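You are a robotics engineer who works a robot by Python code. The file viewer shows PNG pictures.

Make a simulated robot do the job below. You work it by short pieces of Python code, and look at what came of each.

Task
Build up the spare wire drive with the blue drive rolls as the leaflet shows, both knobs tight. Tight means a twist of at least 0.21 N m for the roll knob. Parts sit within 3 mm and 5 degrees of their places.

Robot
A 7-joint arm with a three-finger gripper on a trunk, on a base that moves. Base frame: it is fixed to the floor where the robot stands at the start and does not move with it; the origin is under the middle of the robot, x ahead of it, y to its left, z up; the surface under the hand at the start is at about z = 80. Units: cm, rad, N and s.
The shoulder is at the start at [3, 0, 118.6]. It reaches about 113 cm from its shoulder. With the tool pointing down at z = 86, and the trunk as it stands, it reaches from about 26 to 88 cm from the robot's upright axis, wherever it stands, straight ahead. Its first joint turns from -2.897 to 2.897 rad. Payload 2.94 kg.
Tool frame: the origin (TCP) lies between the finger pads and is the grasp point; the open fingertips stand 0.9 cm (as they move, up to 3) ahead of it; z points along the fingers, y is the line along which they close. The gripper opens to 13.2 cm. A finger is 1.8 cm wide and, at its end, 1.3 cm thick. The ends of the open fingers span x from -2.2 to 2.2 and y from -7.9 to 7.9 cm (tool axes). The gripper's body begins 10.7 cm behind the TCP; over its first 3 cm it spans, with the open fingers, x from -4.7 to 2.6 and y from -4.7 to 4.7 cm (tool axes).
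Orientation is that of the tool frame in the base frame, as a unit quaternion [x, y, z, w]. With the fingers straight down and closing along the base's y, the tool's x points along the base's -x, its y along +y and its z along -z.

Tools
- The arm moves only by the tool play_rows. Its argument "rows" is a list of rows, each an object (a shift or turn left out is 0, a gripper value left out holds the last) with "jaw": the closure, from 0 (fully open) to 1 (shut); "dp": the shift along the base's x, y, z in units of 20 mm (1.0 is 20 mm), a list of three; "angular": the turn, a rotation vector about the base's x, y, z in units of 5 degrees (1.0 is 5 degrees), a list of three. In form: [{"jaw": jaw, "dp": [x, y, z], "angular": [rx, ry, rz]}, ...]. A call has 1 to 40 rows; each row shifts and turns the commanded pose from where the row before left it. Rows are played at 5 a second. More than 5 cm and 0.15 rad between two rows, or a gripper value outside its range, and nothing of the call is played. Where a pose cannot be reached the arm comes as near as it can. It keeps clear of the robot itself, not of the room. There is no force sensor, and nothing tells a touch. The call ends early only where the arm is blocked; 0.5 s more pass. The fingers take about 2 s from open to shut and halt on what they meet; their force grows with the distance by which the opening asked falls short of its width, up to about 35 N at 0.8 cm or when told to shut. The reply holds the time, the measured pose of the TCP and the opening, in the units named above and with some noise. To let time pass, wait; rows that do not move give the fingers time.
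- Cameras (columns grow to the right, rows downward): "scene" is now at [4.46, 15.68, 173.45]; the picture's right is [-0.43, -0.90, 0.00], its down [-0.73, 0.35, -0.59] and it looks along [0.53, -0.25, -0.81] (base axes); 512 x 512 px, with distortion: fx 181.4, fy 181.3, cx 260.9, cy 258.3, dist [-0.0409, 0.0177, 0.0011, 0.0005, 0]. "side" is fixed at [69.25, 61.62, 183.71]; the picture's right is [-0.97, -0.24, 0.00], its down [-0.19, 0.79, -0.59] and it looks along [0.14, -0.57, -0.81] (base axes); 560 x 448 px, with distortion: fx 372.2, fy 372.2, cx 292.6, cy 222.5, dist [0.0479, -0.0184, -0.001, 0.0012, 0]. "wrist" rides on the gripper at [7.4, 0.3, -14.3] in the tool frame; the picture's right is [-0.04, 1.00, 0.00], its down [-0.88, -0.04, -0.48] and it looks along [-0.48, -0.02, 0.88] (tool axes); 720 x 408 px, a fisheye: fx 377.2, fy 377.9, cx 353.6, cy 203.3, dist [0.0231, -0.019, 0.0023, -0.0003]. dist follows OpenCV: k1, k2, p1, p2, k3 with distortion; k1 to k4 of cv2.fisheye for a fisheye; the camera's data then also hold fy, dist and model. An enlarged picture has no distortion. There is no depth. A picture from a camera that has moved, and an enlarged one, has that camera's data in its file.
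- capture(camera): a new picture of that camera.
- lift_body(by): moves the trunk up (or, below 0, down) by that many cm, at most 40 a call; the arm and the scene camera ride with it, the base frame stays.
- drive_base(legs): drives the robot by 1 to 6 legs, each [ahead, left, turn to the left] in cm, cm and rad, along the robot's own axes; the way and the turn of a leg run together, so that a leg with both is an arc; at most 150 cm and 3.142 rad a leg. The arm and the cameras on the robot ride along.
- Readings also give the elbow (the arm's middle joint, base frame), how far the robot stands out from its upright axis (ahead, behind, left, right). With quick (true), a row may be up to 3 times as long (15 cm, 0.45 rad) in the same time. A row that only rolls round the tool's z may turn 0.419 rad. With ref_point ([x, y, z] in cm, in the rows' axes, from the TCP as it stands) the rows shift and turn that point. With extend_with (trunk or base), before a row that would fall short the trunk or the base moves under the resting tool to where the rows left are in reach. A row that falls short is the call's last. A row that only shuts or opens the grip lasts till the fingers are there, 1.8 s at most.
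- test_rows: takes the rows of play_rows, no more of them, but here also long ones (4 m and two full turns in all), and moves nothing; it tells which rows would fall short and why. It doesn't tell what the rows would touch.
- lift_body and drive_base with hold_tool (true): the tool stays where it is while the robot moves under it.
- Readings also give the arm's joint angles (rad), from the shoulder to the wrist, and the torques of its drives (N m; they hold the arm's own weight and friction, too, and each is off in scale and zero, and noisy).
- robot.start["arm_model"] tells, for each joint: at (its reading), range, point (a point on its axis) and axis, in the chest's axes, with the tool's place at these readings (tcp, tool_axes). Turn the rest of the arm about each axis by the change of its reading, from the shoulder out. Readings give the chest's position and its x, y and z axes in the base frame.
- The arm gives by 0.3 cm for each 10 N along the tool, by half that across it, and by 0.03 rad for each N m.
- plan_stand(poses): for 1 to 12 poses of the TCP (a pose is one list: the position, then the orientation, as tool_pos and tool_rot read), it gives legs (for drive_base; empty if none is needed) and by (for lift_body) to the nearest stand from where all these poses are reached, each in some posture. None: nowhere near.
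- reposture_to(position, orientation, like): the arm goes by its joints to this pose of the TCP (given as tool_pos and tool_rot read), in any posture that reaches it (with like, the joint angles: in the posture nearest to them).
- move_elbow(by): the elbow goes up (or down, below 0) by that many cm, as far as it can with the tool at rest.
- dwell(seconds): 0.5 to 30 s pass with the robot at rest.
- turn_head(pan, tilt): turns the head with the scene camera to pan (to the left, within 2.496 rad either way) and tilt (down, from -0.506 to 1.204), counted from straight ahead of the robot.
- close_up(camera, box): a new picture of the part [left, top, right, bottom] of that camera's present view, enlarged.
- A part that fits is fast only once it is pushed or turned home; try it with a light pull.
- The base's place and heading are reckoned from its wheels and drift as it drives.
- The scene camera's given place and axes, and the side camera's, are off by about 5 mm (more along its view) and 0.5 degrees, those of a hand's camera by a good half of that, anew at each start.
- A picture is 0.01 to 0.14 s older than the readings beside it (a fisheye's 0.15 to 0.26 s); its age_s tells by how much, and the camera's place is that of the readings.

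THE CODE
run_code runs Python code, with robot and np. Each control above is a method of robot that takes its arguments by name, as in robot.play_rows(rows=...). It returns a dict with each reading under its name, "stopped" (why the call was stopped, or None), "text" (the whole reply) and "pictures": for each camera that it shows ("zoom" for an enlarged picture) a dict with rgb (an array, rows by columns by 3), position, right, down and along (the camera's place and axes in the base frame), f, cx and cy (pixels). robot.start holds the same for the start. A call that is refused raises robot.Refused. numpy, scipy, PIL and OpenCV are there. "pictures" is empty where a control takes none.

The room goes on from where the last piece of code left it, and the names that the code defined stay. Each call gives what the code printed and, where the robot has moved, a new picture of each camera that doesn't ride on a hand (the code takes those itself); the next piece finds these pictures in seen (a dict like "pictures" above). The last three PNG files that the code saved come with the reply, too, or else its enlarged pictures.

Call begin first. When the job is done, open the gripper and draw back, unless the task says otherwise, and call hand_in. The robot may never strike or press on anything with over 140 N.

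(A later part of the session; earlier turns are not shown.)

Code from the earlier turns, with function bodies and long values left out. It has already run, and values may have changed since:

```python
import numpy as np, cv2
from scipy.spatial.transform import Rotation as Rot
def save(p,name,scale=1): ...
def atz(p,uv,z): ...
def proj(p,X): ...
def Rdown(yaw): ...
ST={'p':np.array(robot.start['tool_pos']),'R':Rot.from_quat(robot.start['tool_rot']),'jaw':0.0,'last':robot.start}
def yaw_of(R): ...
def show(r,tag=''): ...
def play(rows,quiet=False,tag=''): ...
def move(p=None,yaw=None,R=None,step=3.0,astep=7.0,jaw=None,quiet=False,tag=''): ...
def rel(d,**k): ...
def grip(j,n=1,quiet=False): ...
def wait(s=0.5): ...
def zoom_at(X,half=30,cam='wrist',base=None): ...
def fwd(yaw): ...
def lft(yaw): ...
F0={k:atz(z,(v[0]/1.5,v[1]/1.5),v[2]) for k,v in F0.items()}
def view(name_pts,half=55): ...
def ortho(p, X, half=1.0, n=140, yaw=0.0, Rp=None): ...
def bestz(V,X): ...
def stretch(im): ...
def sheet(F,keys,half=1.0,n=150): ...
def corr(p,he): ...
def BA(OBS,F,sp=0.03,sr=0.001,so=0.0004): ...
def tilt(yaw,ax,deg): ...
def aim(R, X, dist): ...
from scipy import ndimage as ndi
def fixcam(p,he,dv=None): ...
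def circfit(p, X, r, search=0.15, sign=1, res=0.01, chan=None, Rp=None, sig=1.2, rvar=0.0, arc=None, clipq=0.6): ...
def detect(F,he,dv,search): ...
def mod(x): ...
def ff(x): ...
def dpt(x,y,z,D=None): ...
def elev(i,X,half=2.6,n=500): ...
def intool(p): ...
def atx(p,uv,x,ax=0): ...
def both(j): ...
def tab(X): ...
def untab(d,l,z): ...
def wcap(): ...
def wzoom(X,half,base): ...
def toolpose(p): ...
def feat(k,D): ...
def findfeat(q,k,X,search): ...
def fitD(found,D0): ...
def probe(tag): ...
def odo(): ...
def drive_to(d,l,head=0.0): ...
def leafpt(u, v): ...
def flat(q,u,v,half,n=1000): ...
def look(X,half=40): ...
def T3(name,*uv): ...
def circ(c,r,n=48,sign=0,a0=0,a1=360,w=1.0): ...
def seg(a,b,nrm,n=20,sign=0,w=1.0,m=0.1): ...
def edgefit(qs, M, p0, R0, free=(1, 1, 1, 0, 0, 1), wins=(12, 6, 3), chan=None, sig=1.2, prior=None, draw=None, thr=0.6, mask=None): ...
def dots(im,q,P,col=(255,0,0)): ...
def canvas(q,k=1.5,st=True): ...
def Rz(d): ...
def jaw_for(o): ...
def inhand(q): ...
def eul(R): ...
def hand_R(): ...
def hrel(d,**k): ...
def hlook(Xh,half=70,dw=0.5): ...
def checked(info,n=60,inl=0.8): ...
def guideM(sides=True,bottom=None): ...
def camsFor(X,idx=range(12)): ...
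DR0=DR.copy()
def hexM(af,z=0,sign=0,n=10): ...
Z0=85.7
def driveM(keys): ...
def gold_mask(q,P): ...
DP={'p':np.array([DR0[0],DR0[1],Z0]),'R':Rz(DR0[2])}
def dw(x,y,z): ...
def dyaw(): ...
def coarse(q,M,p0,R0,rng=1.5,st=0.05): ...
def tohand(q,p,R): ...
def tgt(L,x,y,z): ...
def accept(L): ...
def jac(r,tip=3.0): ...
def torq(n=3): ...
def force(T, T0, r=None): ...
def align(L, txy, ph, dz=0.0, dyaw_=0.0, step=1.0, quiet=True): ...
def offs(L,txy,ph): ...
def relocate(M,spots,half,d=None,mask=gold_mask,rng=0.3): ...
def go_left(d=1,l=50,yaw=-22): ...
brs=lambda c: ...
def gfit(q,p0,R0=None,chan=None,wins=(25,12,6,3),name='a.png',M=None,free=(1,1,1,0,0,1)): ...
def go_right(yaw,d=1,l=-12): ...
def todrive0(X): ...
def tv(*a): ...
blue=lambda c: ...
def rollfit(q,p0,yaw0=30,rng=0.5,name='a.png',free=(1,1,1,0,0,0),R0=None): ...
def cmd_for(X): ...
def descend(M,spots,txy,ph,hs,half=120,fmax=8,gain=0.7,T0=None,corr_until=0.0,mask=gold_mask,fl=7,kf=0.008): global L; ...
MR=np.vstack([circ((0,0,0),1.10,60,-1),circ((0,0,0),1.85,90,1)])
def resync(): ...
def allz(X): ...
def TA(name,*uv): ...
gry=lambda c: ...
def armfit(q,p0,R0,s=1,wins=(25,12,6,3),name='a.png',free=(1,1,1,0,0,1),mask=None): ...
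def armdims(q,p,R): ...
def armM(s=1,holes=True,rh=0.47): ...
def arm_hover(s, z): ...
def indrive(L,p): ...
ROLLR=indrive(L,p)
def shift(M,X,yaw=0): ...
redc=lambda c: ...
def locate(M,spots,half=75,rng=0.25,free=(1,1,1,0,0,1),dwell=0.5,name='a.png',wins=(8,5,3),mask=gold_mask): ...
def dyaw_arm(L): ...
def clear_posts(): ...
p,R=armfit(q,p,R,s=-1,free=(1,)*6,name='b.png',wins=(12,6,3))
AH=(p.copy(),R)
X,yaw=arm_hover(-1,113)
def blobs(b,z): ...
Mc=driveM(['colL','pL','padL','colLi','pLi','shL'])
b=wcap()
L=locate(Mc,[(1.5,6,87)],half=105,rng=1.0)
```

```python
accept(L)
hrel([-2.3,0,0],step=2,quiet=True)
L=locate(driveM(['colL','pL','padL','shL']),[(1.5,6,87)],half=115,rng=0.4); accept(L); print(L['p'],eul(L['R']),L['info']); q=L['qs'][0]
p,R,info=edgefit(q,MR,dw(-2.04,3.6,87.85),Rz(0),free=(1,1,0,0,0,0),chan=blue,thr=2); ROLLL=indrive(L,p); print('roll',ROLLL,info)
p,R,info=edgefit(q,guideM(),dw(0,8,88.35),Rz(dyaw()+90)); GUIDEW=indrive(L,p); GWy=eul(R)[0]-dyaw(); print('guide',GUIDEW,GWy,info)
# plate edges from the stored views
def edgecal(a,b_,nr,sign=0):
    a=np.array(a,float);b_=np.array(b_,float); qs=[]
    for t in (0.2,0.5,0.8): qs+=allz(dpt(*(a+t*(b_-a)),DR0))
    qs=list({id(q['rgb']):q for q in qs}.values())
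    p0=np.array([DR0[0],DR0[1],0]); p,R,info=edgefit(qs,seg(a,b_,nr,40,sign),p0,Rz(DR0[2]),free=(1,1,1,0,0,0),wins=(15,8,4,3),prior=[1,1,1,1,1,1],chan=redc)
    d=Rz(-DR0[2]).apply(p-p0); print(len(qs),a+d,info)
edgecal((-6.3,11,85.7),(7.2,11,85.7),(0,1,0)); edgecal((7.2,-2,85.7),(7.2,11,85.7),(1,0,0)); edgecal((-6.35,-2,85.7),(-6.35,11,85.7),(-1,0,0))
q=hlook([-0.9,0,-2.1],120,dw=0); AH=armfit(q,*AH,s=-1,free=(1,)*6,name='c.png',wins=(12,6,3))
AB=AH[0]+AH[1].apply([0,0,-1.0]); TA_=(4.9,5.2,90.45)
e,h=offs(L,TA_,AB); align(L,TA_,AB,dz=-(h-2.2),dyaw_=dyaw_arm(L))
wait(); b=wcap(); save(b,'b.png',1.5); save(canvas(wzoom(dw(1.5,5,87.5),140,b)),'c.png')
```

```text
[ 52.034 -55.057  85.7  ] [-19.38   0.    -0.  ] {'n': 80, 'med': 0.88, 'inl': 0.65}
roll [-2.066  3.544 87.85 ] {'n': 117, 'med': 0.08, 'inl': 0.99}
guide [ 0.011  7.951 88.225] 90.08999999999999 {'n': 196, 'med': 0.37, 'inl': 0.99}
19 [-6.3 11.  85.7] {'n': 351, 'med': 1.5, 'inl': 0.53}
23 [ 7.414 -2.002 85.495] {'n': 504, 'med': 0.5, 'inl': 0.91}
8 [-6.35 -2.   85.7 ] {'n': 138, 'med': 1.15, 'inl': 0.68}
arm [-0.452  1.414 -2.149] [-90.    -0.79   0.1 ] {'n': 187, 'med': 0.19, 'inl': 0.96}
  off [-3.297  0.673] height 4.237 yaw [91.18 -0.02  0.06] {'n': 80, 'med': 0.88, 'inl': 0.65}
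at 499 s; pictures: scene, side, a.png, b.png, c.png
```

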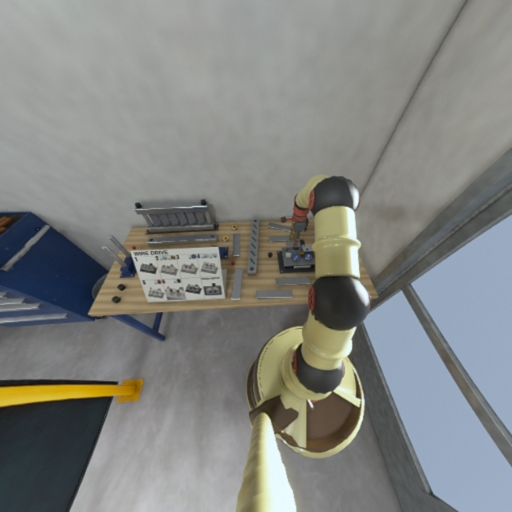

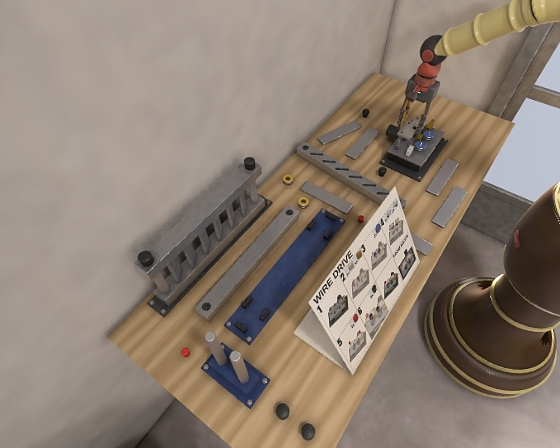

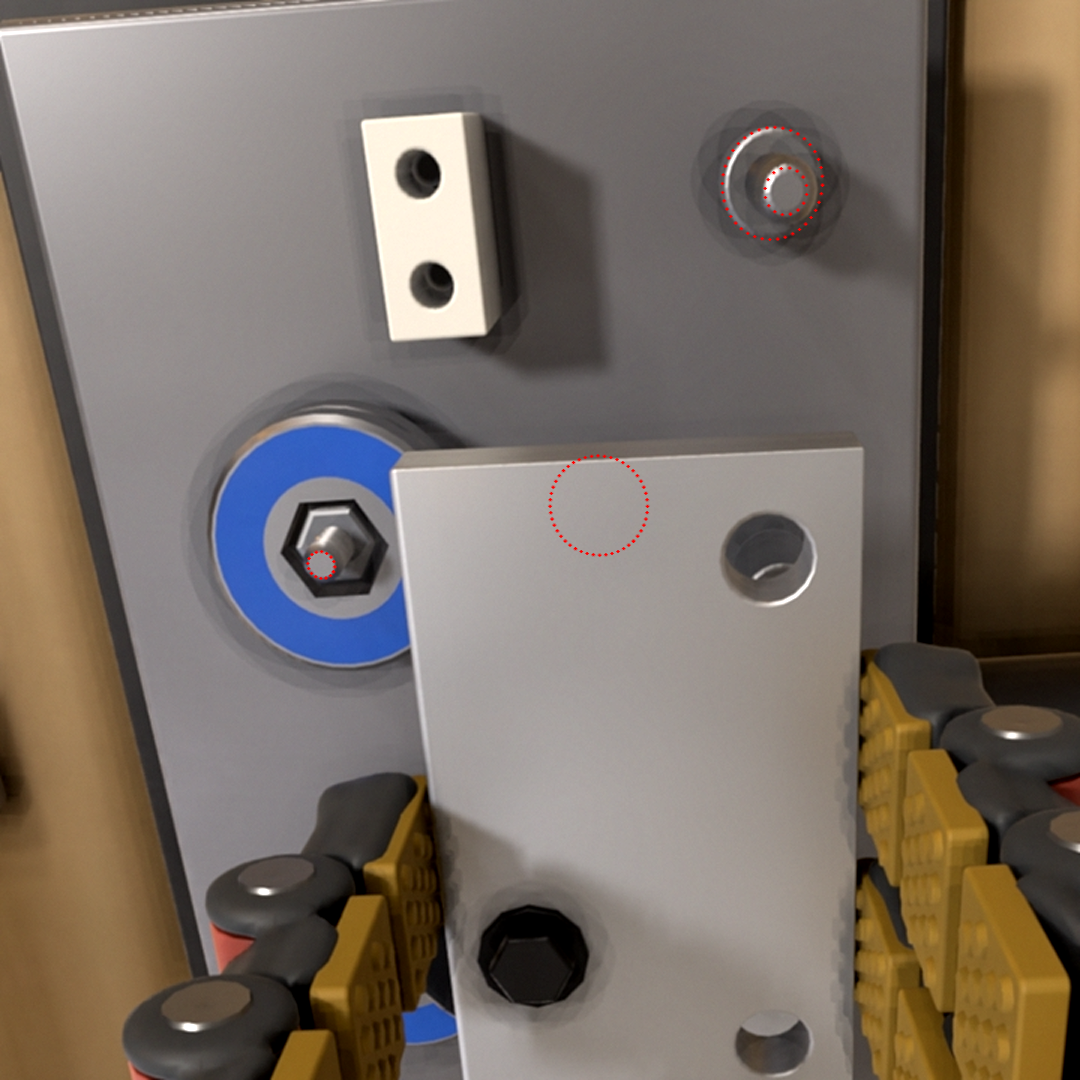

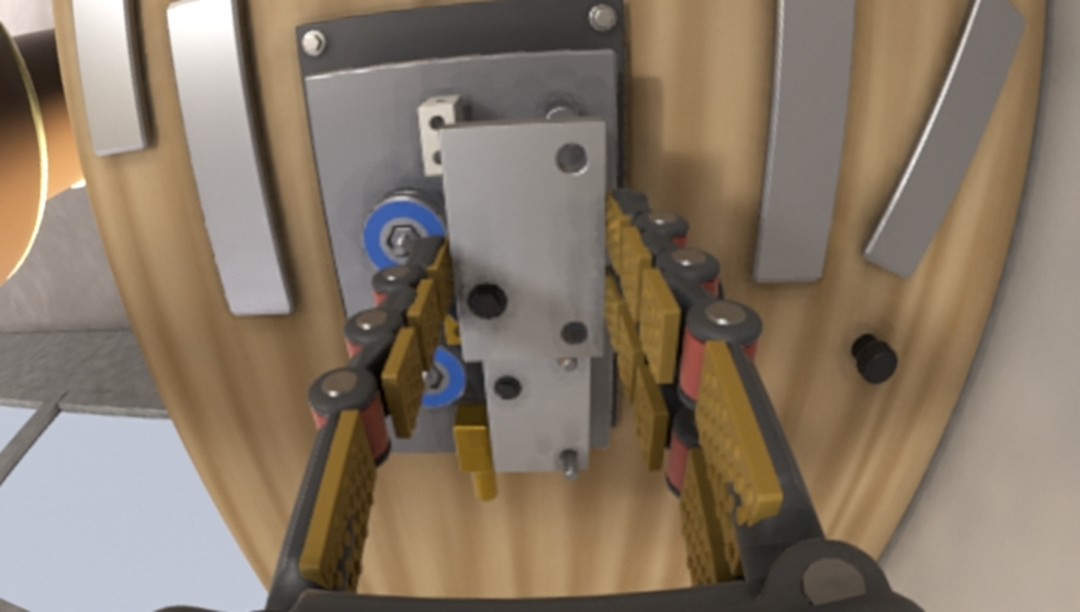

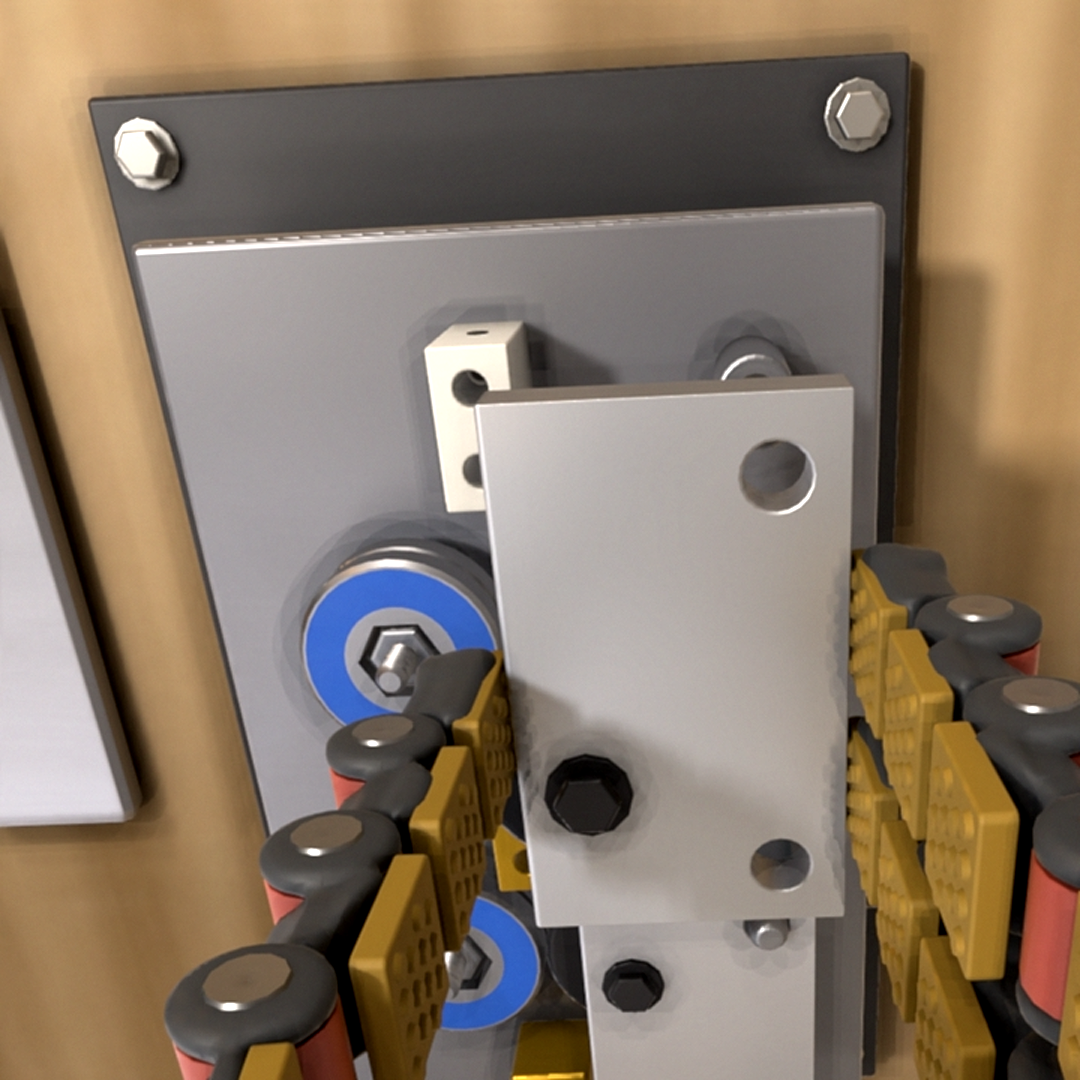

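```python
BOLT={}
for k in ('b1','b3'):
    X=F0[k]; qs=camsFor(X,[0,1,5] if k=='b1' else [0,4,5]); best=None
    for z_ in (80.7,81.0):
        X_=atz(qs[0],proj(qs[0],X),z_); X_,_,_=circfit(qs[0],X_,0.64,0.3,sign=1)
        p,R,info=edgefit(qs,circ((0,0,0),0.64,sign=1),X_,Rz(0),free=(1,1,1,0,0,0),wins=(10,6,4,3),chan=redc); print(k,todrive0(p),info)
    BOLT[k]=todrive0(p)
MAL=np.vstack([driveM(['shL','pRi']),circ((4.9,8.2,88-Z0),0.7,14,1,a0=35,a1=145),
  shift(np.vstack([circ((0,0,0),1.10,24,1,a0=40,a1=215),circ((0,0,0),1.85,36,-1,a0=30,a1=215)]),ROLLL),
  shift(np.vstack([circ((0,0,0),1.10,16,1,a0=-80,a1=60),circ((0,0,0),1.85,24,-1,a0=-80,a1=60)]),ROLLR),
  shift(circ((0,0,0),0.64,30,1,w=0.5),BOLT['b1']),shift(circ((0,0,0),0.64,30,1,w=0.5),BOLT['b3']),
  shift(np.vstack([seg((-1.4,0.7,0),(1.4,0.7,0),(0,1,0),16,1)]),GUIDEW,90)])
SPL2=[(1.5,5,87.5)]
L=locate(MAL,SPL2,half=140,rng=0.4,mask=None); accept(L); print(offs(L,TA_,AB),dyaw_arm(L),eul(L['Rh']),L['info'])
```

```text
b1 [-7.397 12.372 81.183] {'n': 144, 'med': 1.01, 'inl': 0.76}
b1 [-7.397 12.372 81.183] {'n': 144, 'med': 1.01, 'inl': 0.75}
b3 [ 7.347 12.38  81.269] {'n': 144, 'med': 0.99, 'inl': 0.77}
b3 [ 7.347 12.38  81.269] {'n': 144, 'med': 1.0, 'inl': 0.77}
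(array([ 0.08 , -0.028]), 2.266) 0.12000000000000455 [90.12  0.    0.29] {'n': 221, 'med': 0.38, 'inl': 0.96}
at 500 s; pictures: scene, side, a.png
```

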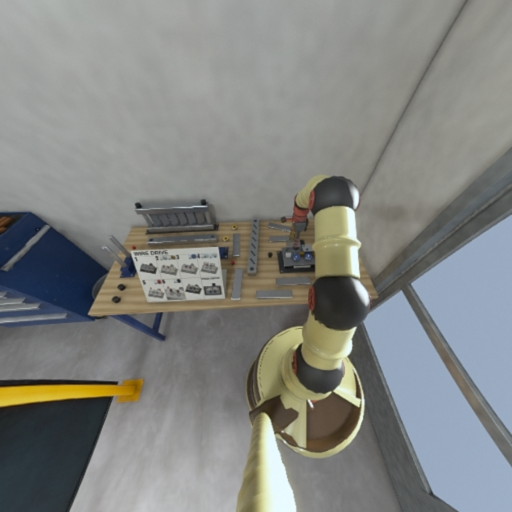

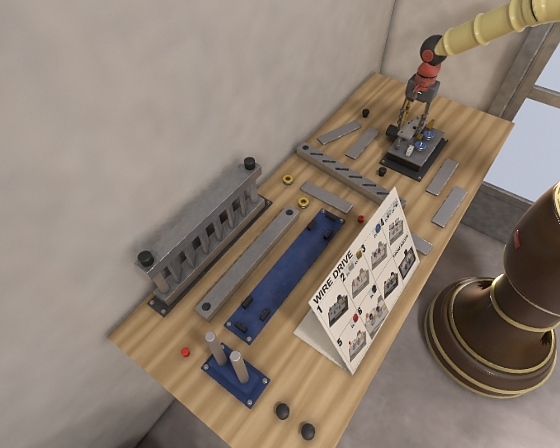

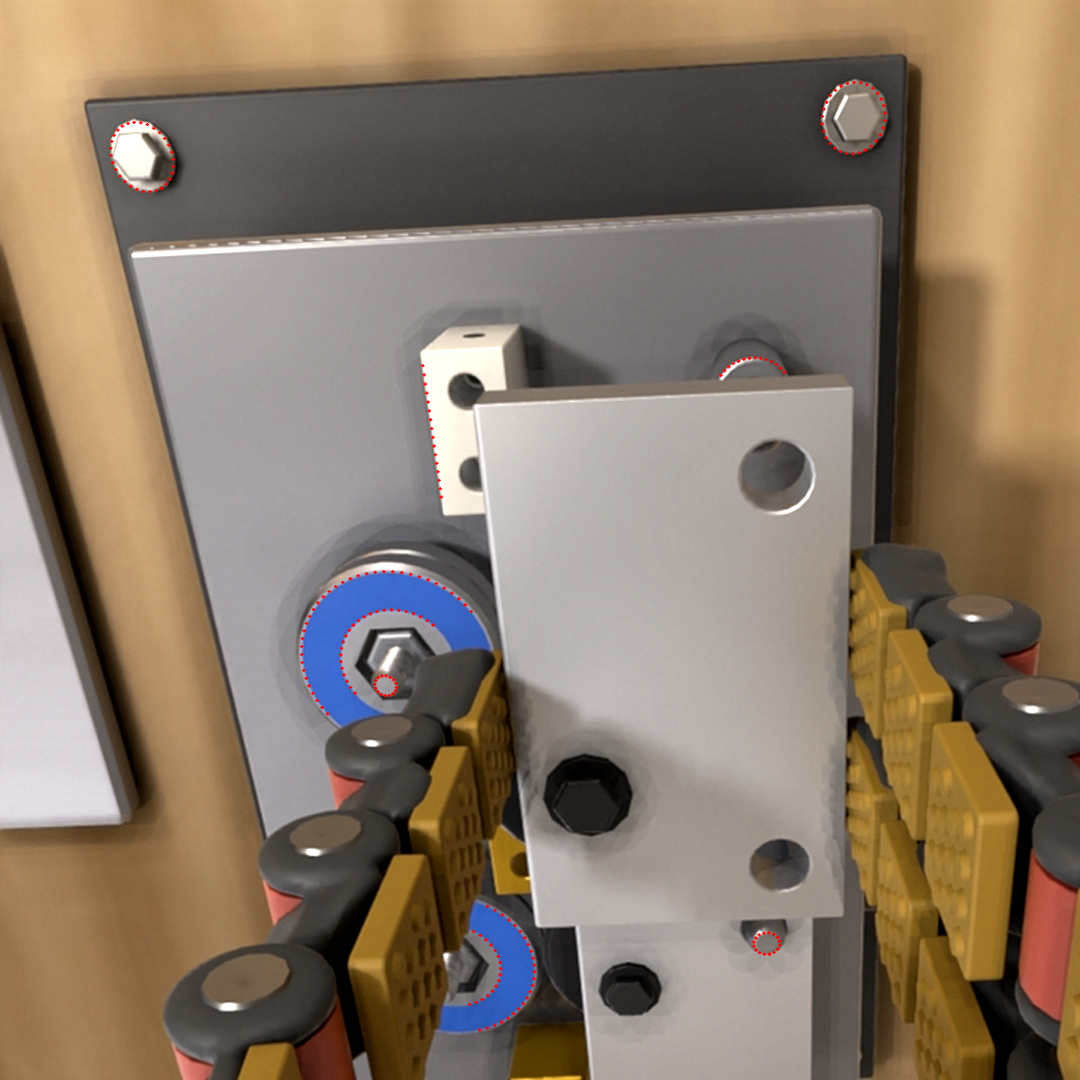

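```python
T0=descend(MAL,SPL2,TA_,AB,[1.0,0.45,0.15,-0.1,-0.45,-0.75,-1.0,-1.3],half=145,fmax=6,corr_until=-0.15,mask=None)
q=hlook([-0.9,0,-2.1],120,dw=0); armfit(q,*AH,s=-1,free=(1,)*6,name='b.png',wins=(12,6,3))
save(zoom_at(dw(2,3,88),22,'side'),'c.png',1.5)
```

```text
want 1.0 got (array([-0.006,  0.031]), 1.003) rot [90.13  0.06  0.32] F [0. 0. 0.] 0.93 open 4.88
want 0.45 got (array([-0.03 ,  0.031]), 0.506) rot [90.12  0.03  0.27] F [ 0.  -0.  -0.1] 0.93 open 4.88
want 0.15 got (array([ 0.051, -0.018]), 0.094) rot [90.16  0.05  0.43] F [ 0.1  0.  -0.2] 0.9 open 4.88
want -0.1 got (array([-0.038,  0.014]), -0.044) rot [90.15  0.03  0.37] F [ 0.1  0.  -0.1] 0.91 open 4.88
want -0.45 got (array([-0.024,  0.007]), -0.44) rot [90.13 -0.02  0.35] F [-0.1  0.1 -0.4] 0.88 open 4.88
want -0.75 got (array([ 0.027, -0.058]), -0.745) rot [90.14  0.15  0.41] F [ 2.2 -0.3 -0.1] 0.93 open 4.88
want -1.0 got (array([ 0.015, -0.06 ]), -1.0) rot [90.07  0.03  0.39] F [ 2.1 -1.5  0.8] 0.92 open 4.88
want -1.3 got (array([ 0.015, -0.019]), -1.23) rot [90.26  0.13  0.29] F [2.6 0.6 0.7] 0.9 open 4.88
arm [-0.449  1.416 -2.152] [-90.09  -0.86  -0.  ] {'n': 188, 'med': 0.13, 'inl': 0.99}
at 515 s; pictures: scene, side, a.png, b.png, c.png
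```

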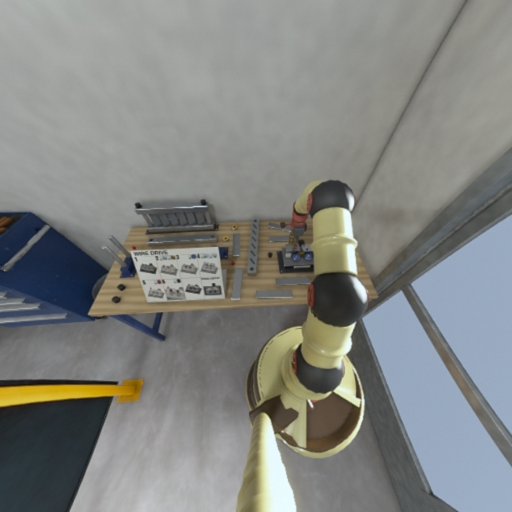

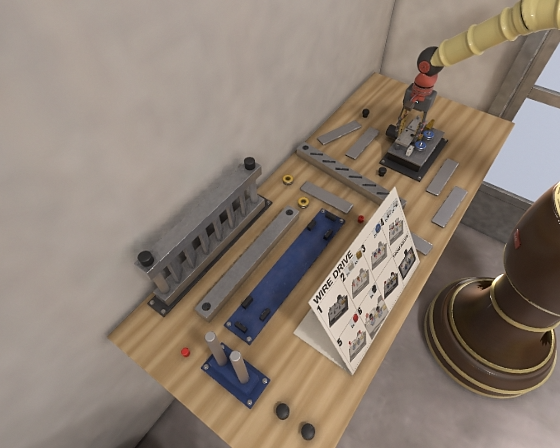

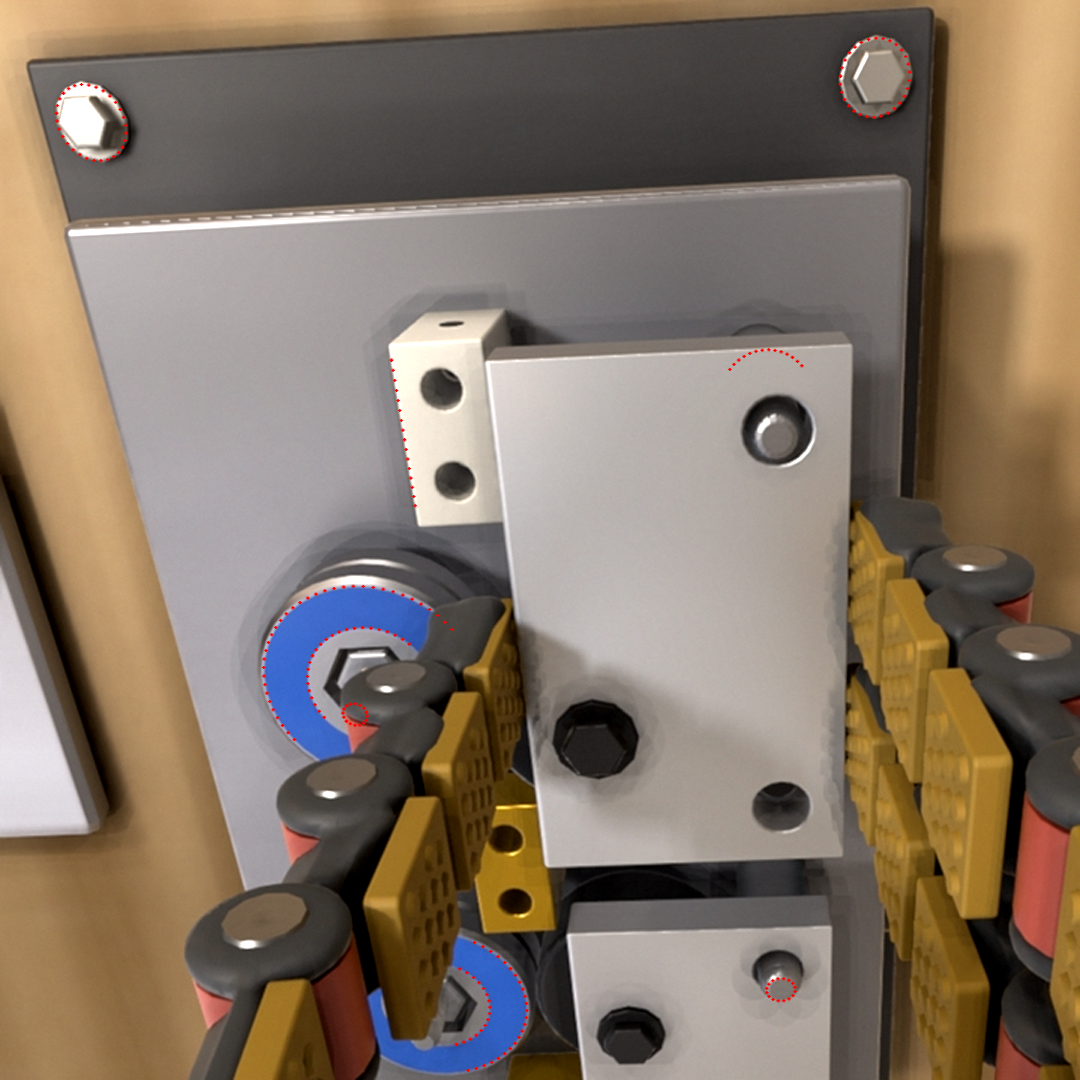

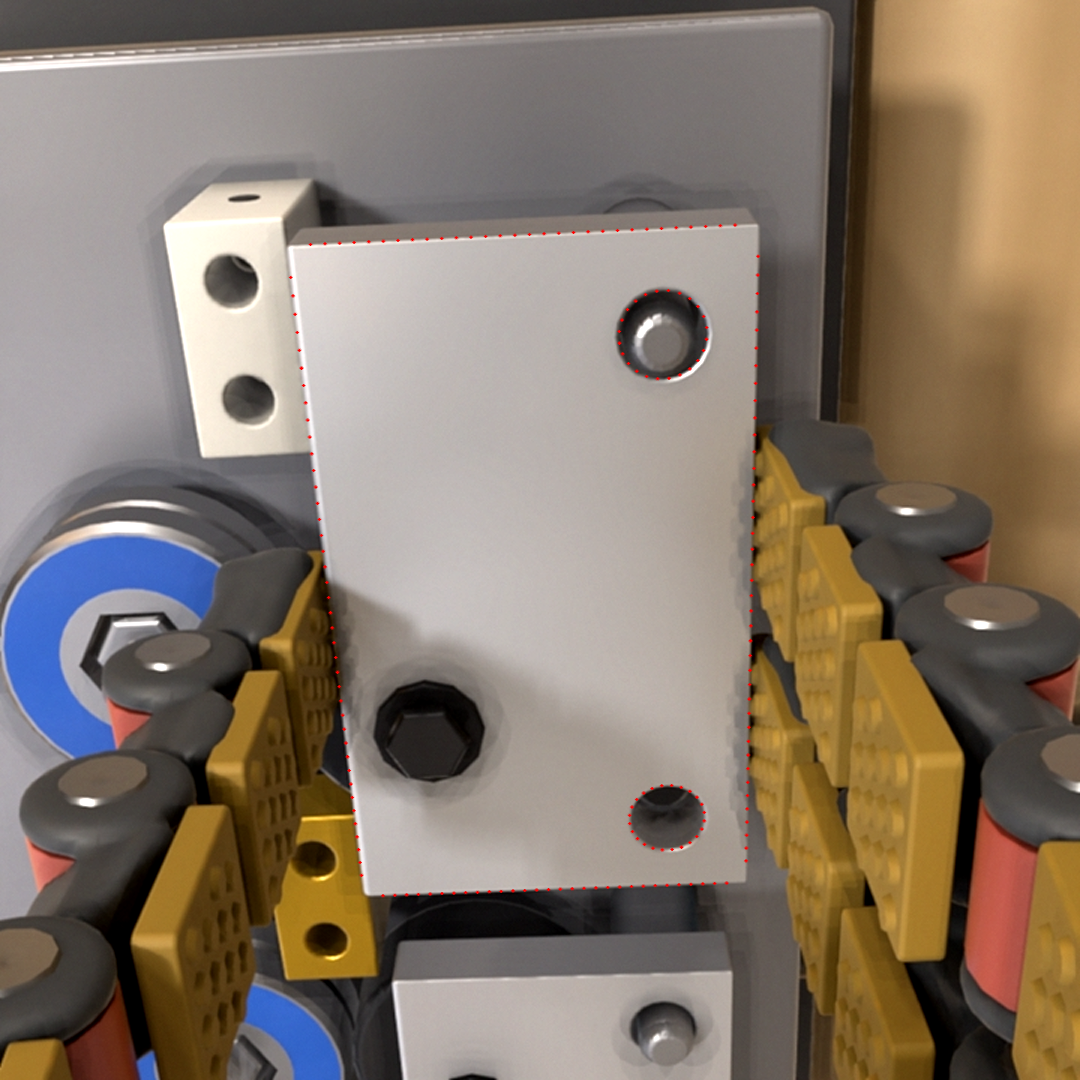

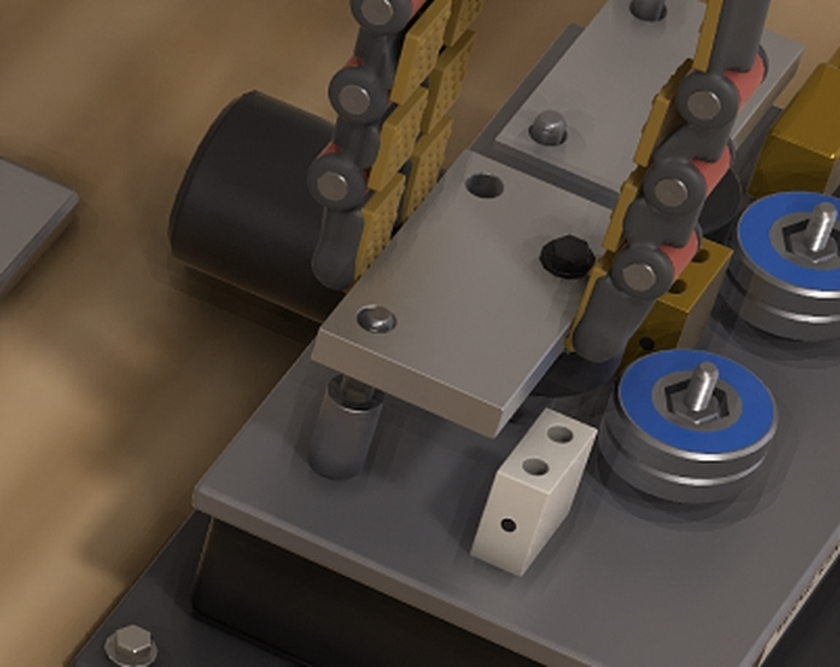

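```python
descend(MAL,SPL2,TA_,AB,[-1.7,-2.1,-2.35,-2.5,-2.62,-2.7],half=150,fmax=6,corr_until=0,T0=T0,mask=None)
assert offs(L,TA_,AB)[1]<-2.33
rel([0,0,0.15],quiet=True); grip(jaw_for(5.6)); rel([0,0,5],step=1)
L=locate(np.vstack([MAL,driveM(['pL','pLi'])]),SPL2,half=140,rng=0.5,mask=None); accept(L); print(L['info'])
q=wzoom(dw(3.4,5,89),100,L['b']); p,R=armfit(q,dw(4.9,5.2,89),Rz(dyaw()+180),s=-1,free=(1,)*6,name='b.png',wins=(12,6,3)); print(indrive(L,p),eul(L['R'].inv()*R))
save(zoom_at(dw(2,0,88),24,'side'),'c.png',1.5)
```

```text
want -1.7 got (array([0.017, 0.042]), -1.774) rot [90.19  0.13  0.29] F [2.8 0.7 0.2] 0.96 open 4.88
want -2.1 got (array([0.026, 0.012]), -2.082) rot [90.2   0.17  0.23] F [2.8 0.5 1.1] 0.94 open 4.88
want -2.35 got (array([0.021, 0.047]), -2.309) rot [90.15  0.1   0.18] F [2.9 0.4 0.6] 0.93 open 4.88
want -2.5 got (array([0.019, 0.056]), -2.522) rot [89.97 -0.06  0.26] F [-0.5  2.2  0. ] 0.94 open 4.88
want -2.62 got (array([-0.023,  0.055]), -2.567) rot [89.99 -0.03  0.22] F [-0.3  2.7  0.6] 0.94 open 4.88
want -2.7 got (array([-0.035,  0.054]), -2.592) rot [89.97 -0.17  0.16] F [-0.7  2.4  3.9] 0.94 open 4.88
grip t 526.3 pos [56.99, -51.61, 90.97] err [-0.44  0.11 -0.02] yaw [-109.63    0.     -0.  ] roterr [-0.    0.    0.47] open 5.57 stop None
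 t 527.8 pos [57.34, -51.4, 96.03] err [-0.09  0.32  0.04] yaw [-109.63    0.     -0.  ] roterr [-0.    0.    0.47] open 5.57 stop None
{'n': 239, 'med': 0.52, 'inl': 0.87}
arm [ 58.322 -51.904  88.892] [160.42   0.03  -0.46] {'n': 185, 'med': 0.09, 'inl': 0.99}
[ 4.864  5.191 88.897] [179.86  -0.12  -0.44]
at 528 s; pictures: scene, side, a.png, b.png, c.png
```

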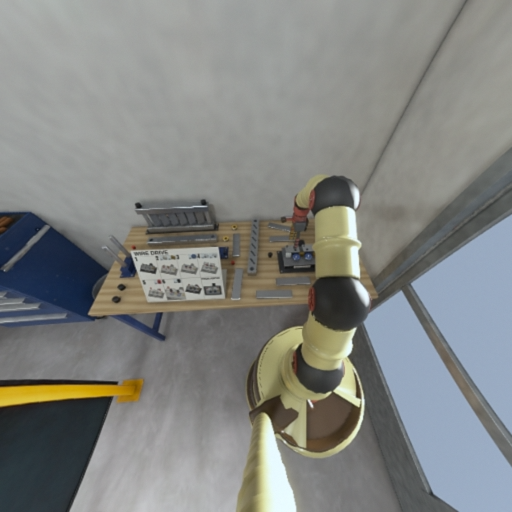

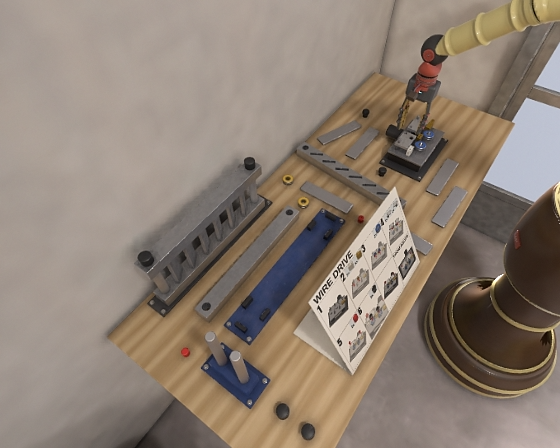

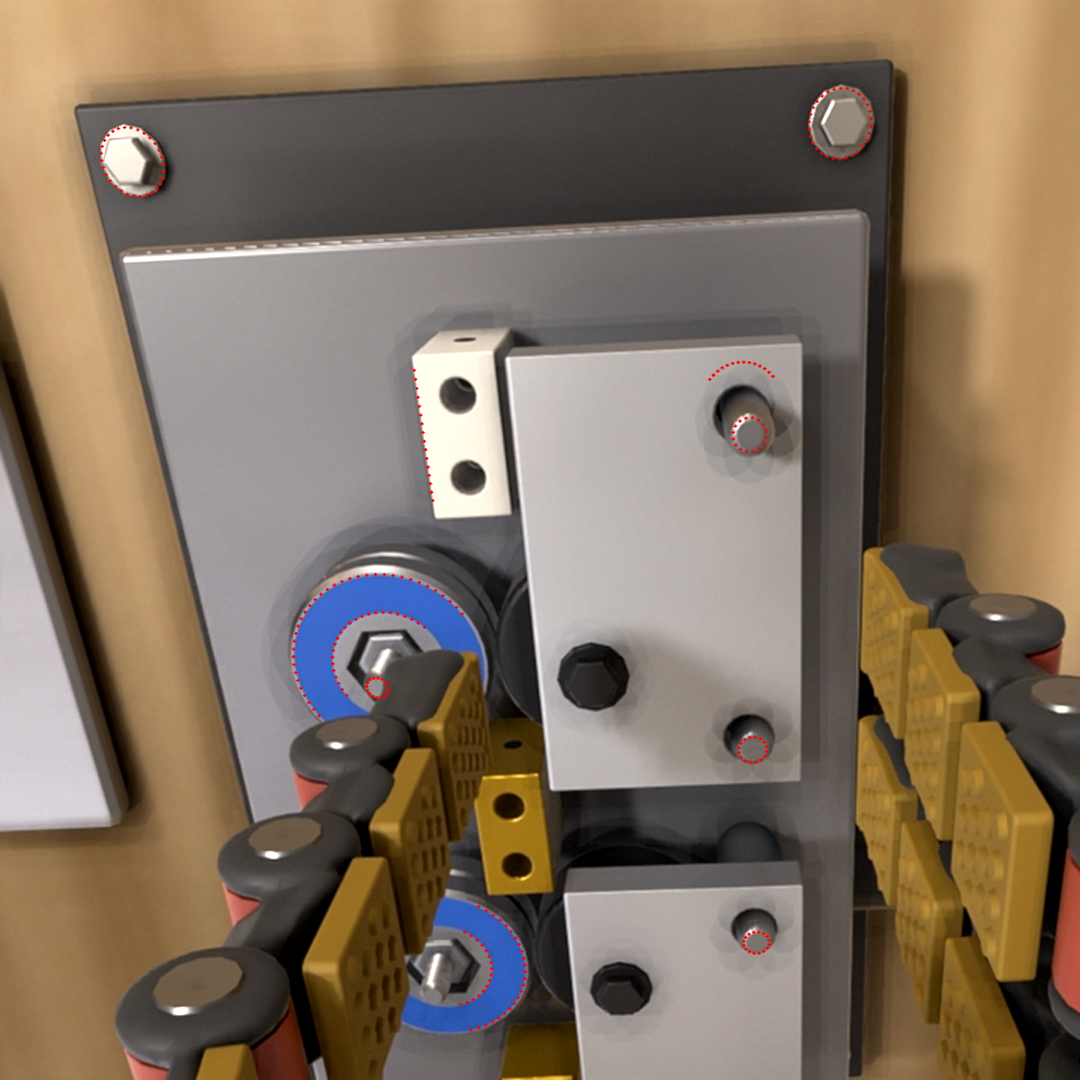

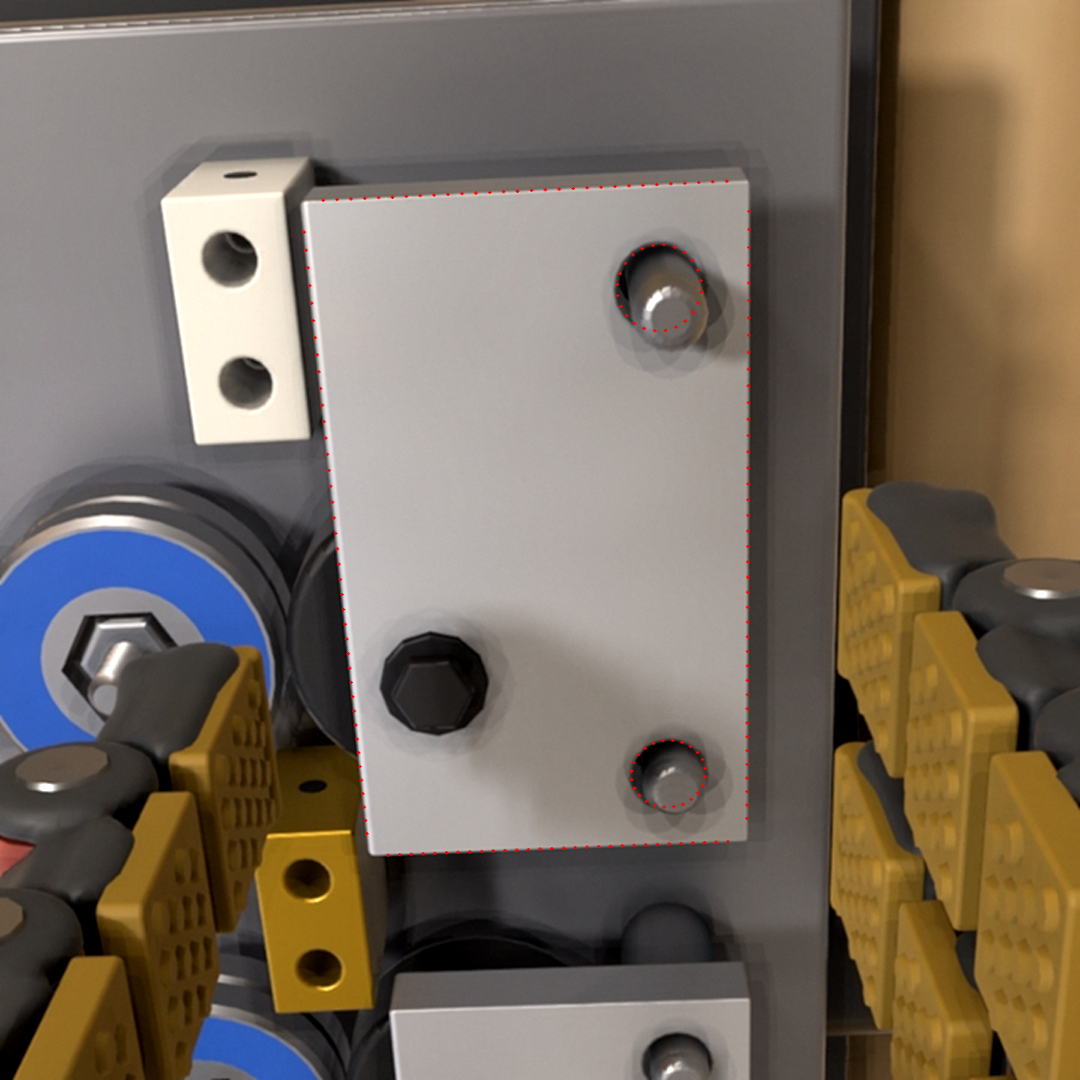

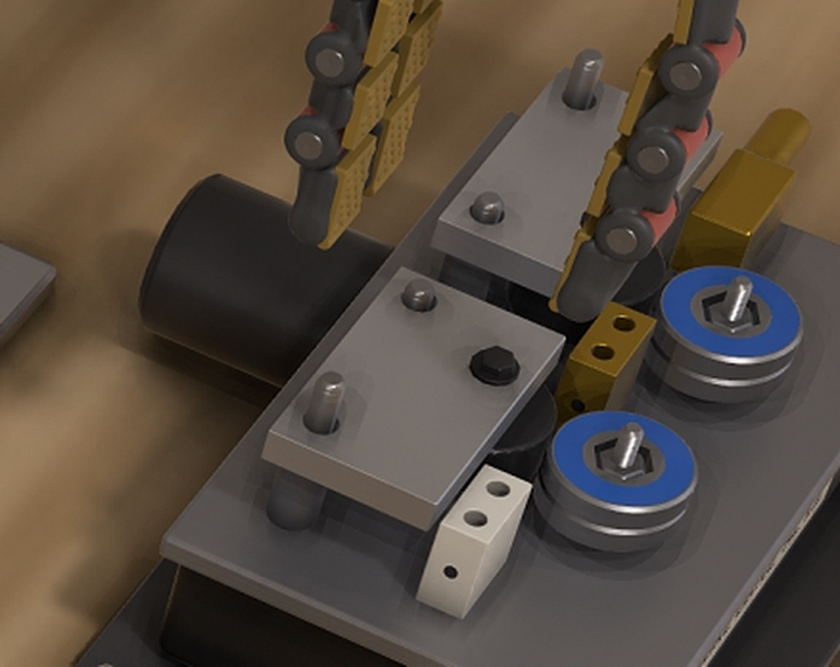

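```python
def fromorig(d,l,z): # a place measured at the start, in today's drifted frame
    return dw(*todrive0(untab(d,l,z)))
rel([0,0,117-ST['p'][2]],quiet=True)
Xc=fromorig(66.6,7.0,81.9); yt=dyaw()
grip(jaw_for(4.5),quiet=True)
move(Xc+[0,0,35]-8*lft(yt),yaw=yt+90,quiet=True)
move(Xc+[0,0,17]-9*lft(yt)+2*fwd(yt),yaw=yt+90)
CV=[look(Xc,30)]; save(CV[0]['base'],'b.png',1.5)
move(Xc+[0,0,15]-2*lft(yt)+3*fwd(yt),yaw=yt+135)
CV.append(look(Xc,30)); save(np.hstack([canvas(q,1) for q in CV]),'a.png'); save(CV[1]['base'],'c.png',1.5)
```

```text
t 536.0 pos [61.16, -40.91, 99.25] err [ -3.81 -15.42   0.35] yaw [171.62   0.2    0.47] roterr [  0.52  -0.28 101.06] open 4.56 stop None
 t 538.9 pos [64.7, -34.64, 97.0] err [ -3.54 -15.42   0.1 ] yaw [-143.28    0.4     0.11] roterr [  0.43   0.19 101.16] open 4.56 stop None
at 539 s; pictures: scene, side, b.png, a.png, c.png
```

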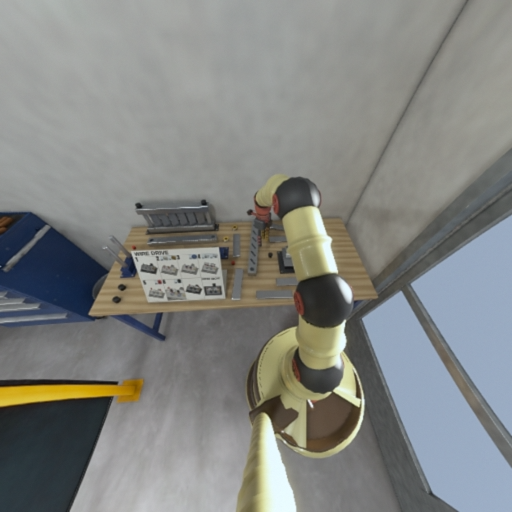

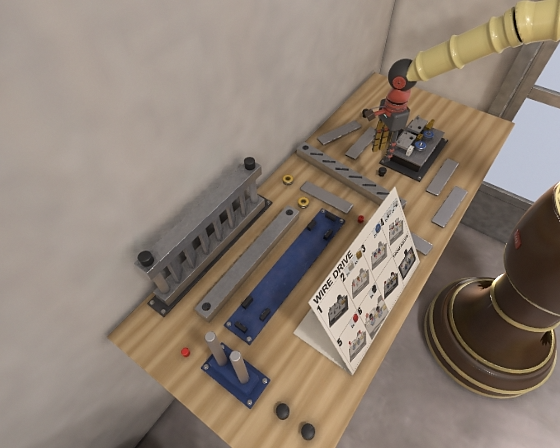

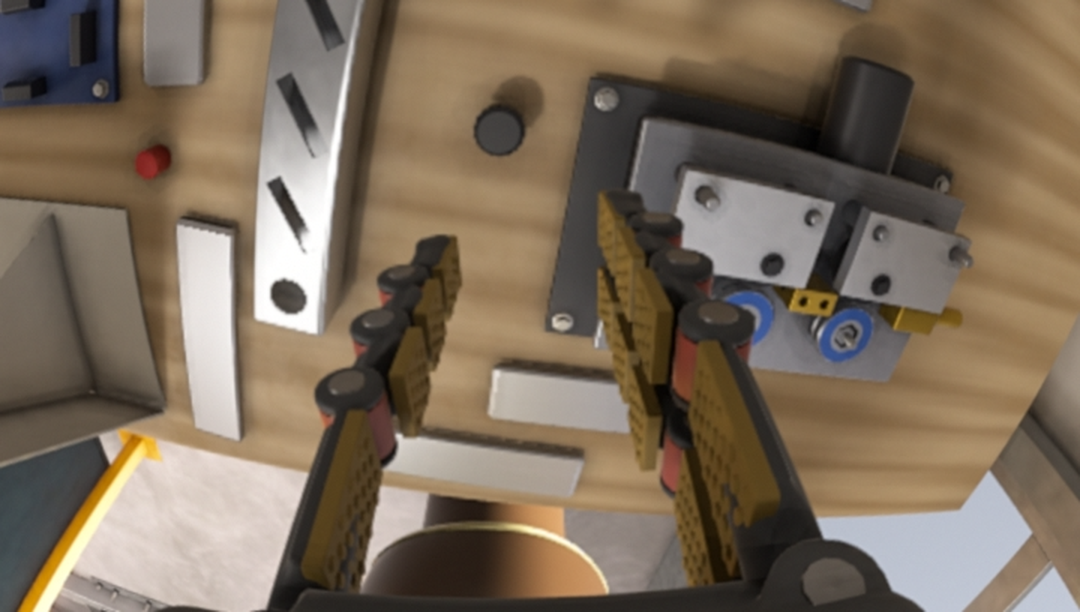

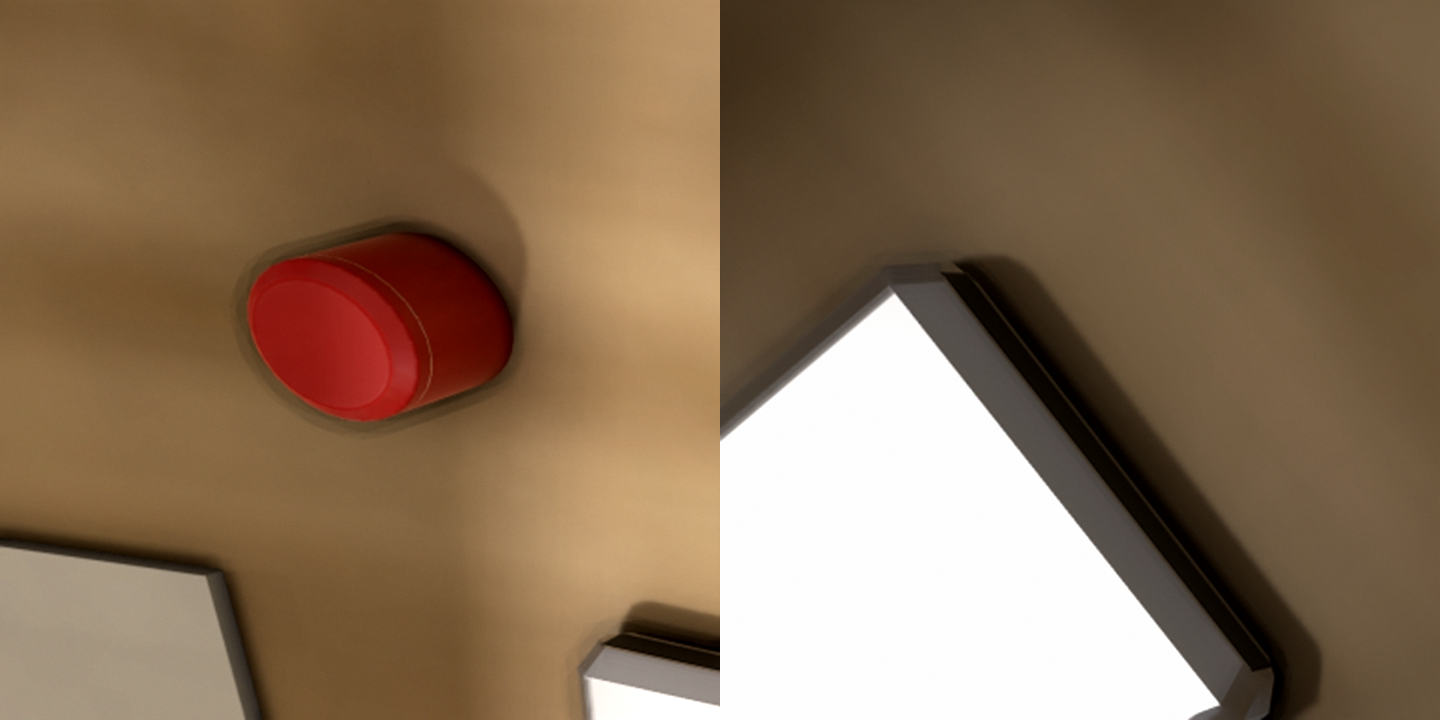

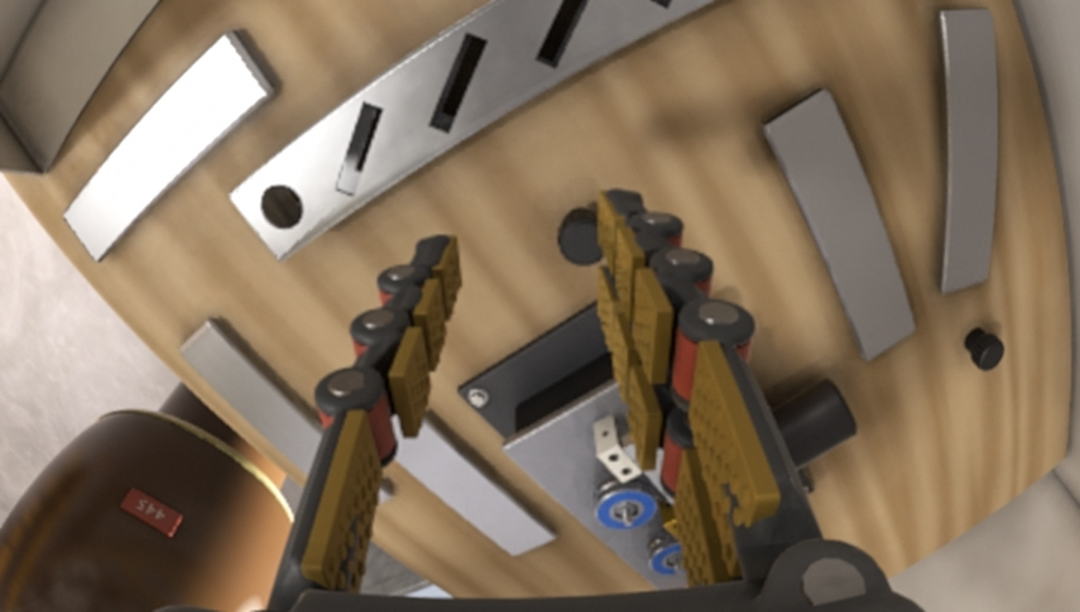

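```python
_play=play
def play(rows,quiet=False,tag='',tol=1.5):
    r=None
    for i in range(0,len(rows),40):
        r=_play(rows[i:i+40],True,tag)
        e=np.linalg.norm(np.array(r['tool_pos'])-ST['p']); a=np.degrees((Rot.from_quat(r['tool_rot'])*ST['R'].inv()).magnitude())
        if e>tol or a>ST.get('atol',4): show(r,'OFF'); print(r['text']); raise RuntimeError('fell short')
    if not quiet: show(r,tag)
    return r
def turn_to(p,yaw,step=3.0,quiet=True):
    # turn about the vertical by the way that the wrist allows
    o=odo(); az=lambda P:np.degrees(np.arctan2(P[1]-o[1],P[0]-o[0]))
    wrap=lambda a:(a+180)%360-180
    y0=yaw_of(ST['R'])[0]; p=np.array(p,float); d=wrap(yaw-az(p))-wrap(y0-az(ST['p']))+az(p)-az(ST['p'])
    n=max(1,int(np.ceil(abs(d)/7)),int(np.ceil(np.linalg.norm(p-ST['p'])/step)))
    return play([{'dp':((p-ST['p'])/n/2).tolist(),'angular':[0,0,d/n/5]}]*n,quiet)
r=wait(); ST['p']=np.array(r['tool_pos'])+[0.2,-0.2,0]; ST['R']=Rdown(yaw_of(Rot.from_quat(r['tool_rot']))[0]); print(r['joint angles'])
rel([0,0,5],quiet=True)
turn_to(Xc+[0,0,21]-14*lft(yt)+2*fwd(yt),yt+90,quiet=False)
move(Xc+[0,0,15]-9*lft(yt)+2*fwd(yt))
CV=[CV[0],look(Xc,30)]; save(CV[1]['base'],'b.png',1.5)
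turn_to(Xc+[0,0,14]-1*lft(yt)+2*fwd(yt),yt+135,quiet=False)
CV.append(look(Xc,30)); save(np.hstack([canvas(q,1) for q in CV[1:]]),'a.png'); save(CV[2]['base'],'c.png',1.5)
```

```text
[0.236, 0.471, 0.536, 1.253, 0.003, 0.881, 2.311]
 t 547.4 pos [63.01, -29.78, 103.06] err [-0.3   0.42  0.16] yaw [70.21 -0.25  0.04] roterr [ 0.04 -0.25 -0.35] open 4.56 stop None
 t 548.6 pos [64.59, -25.29, 96.99] err [-0.38  0.2   0.09] yaw [70.21 -0.32 -0.06] roterr [-0.05 -0.32 -0.35] open 4.56 stop None
 t 551.5 pos [67.37, -17.75, 96.09] err [-0.26  0.19  0.19] yaw [115.48  -0.28   0.23] roterr [ 0.23 -0.28 -0.08] open 4.56 stop None
at 552 s; pictures: scene, side, b.png, a.png, c.png
```

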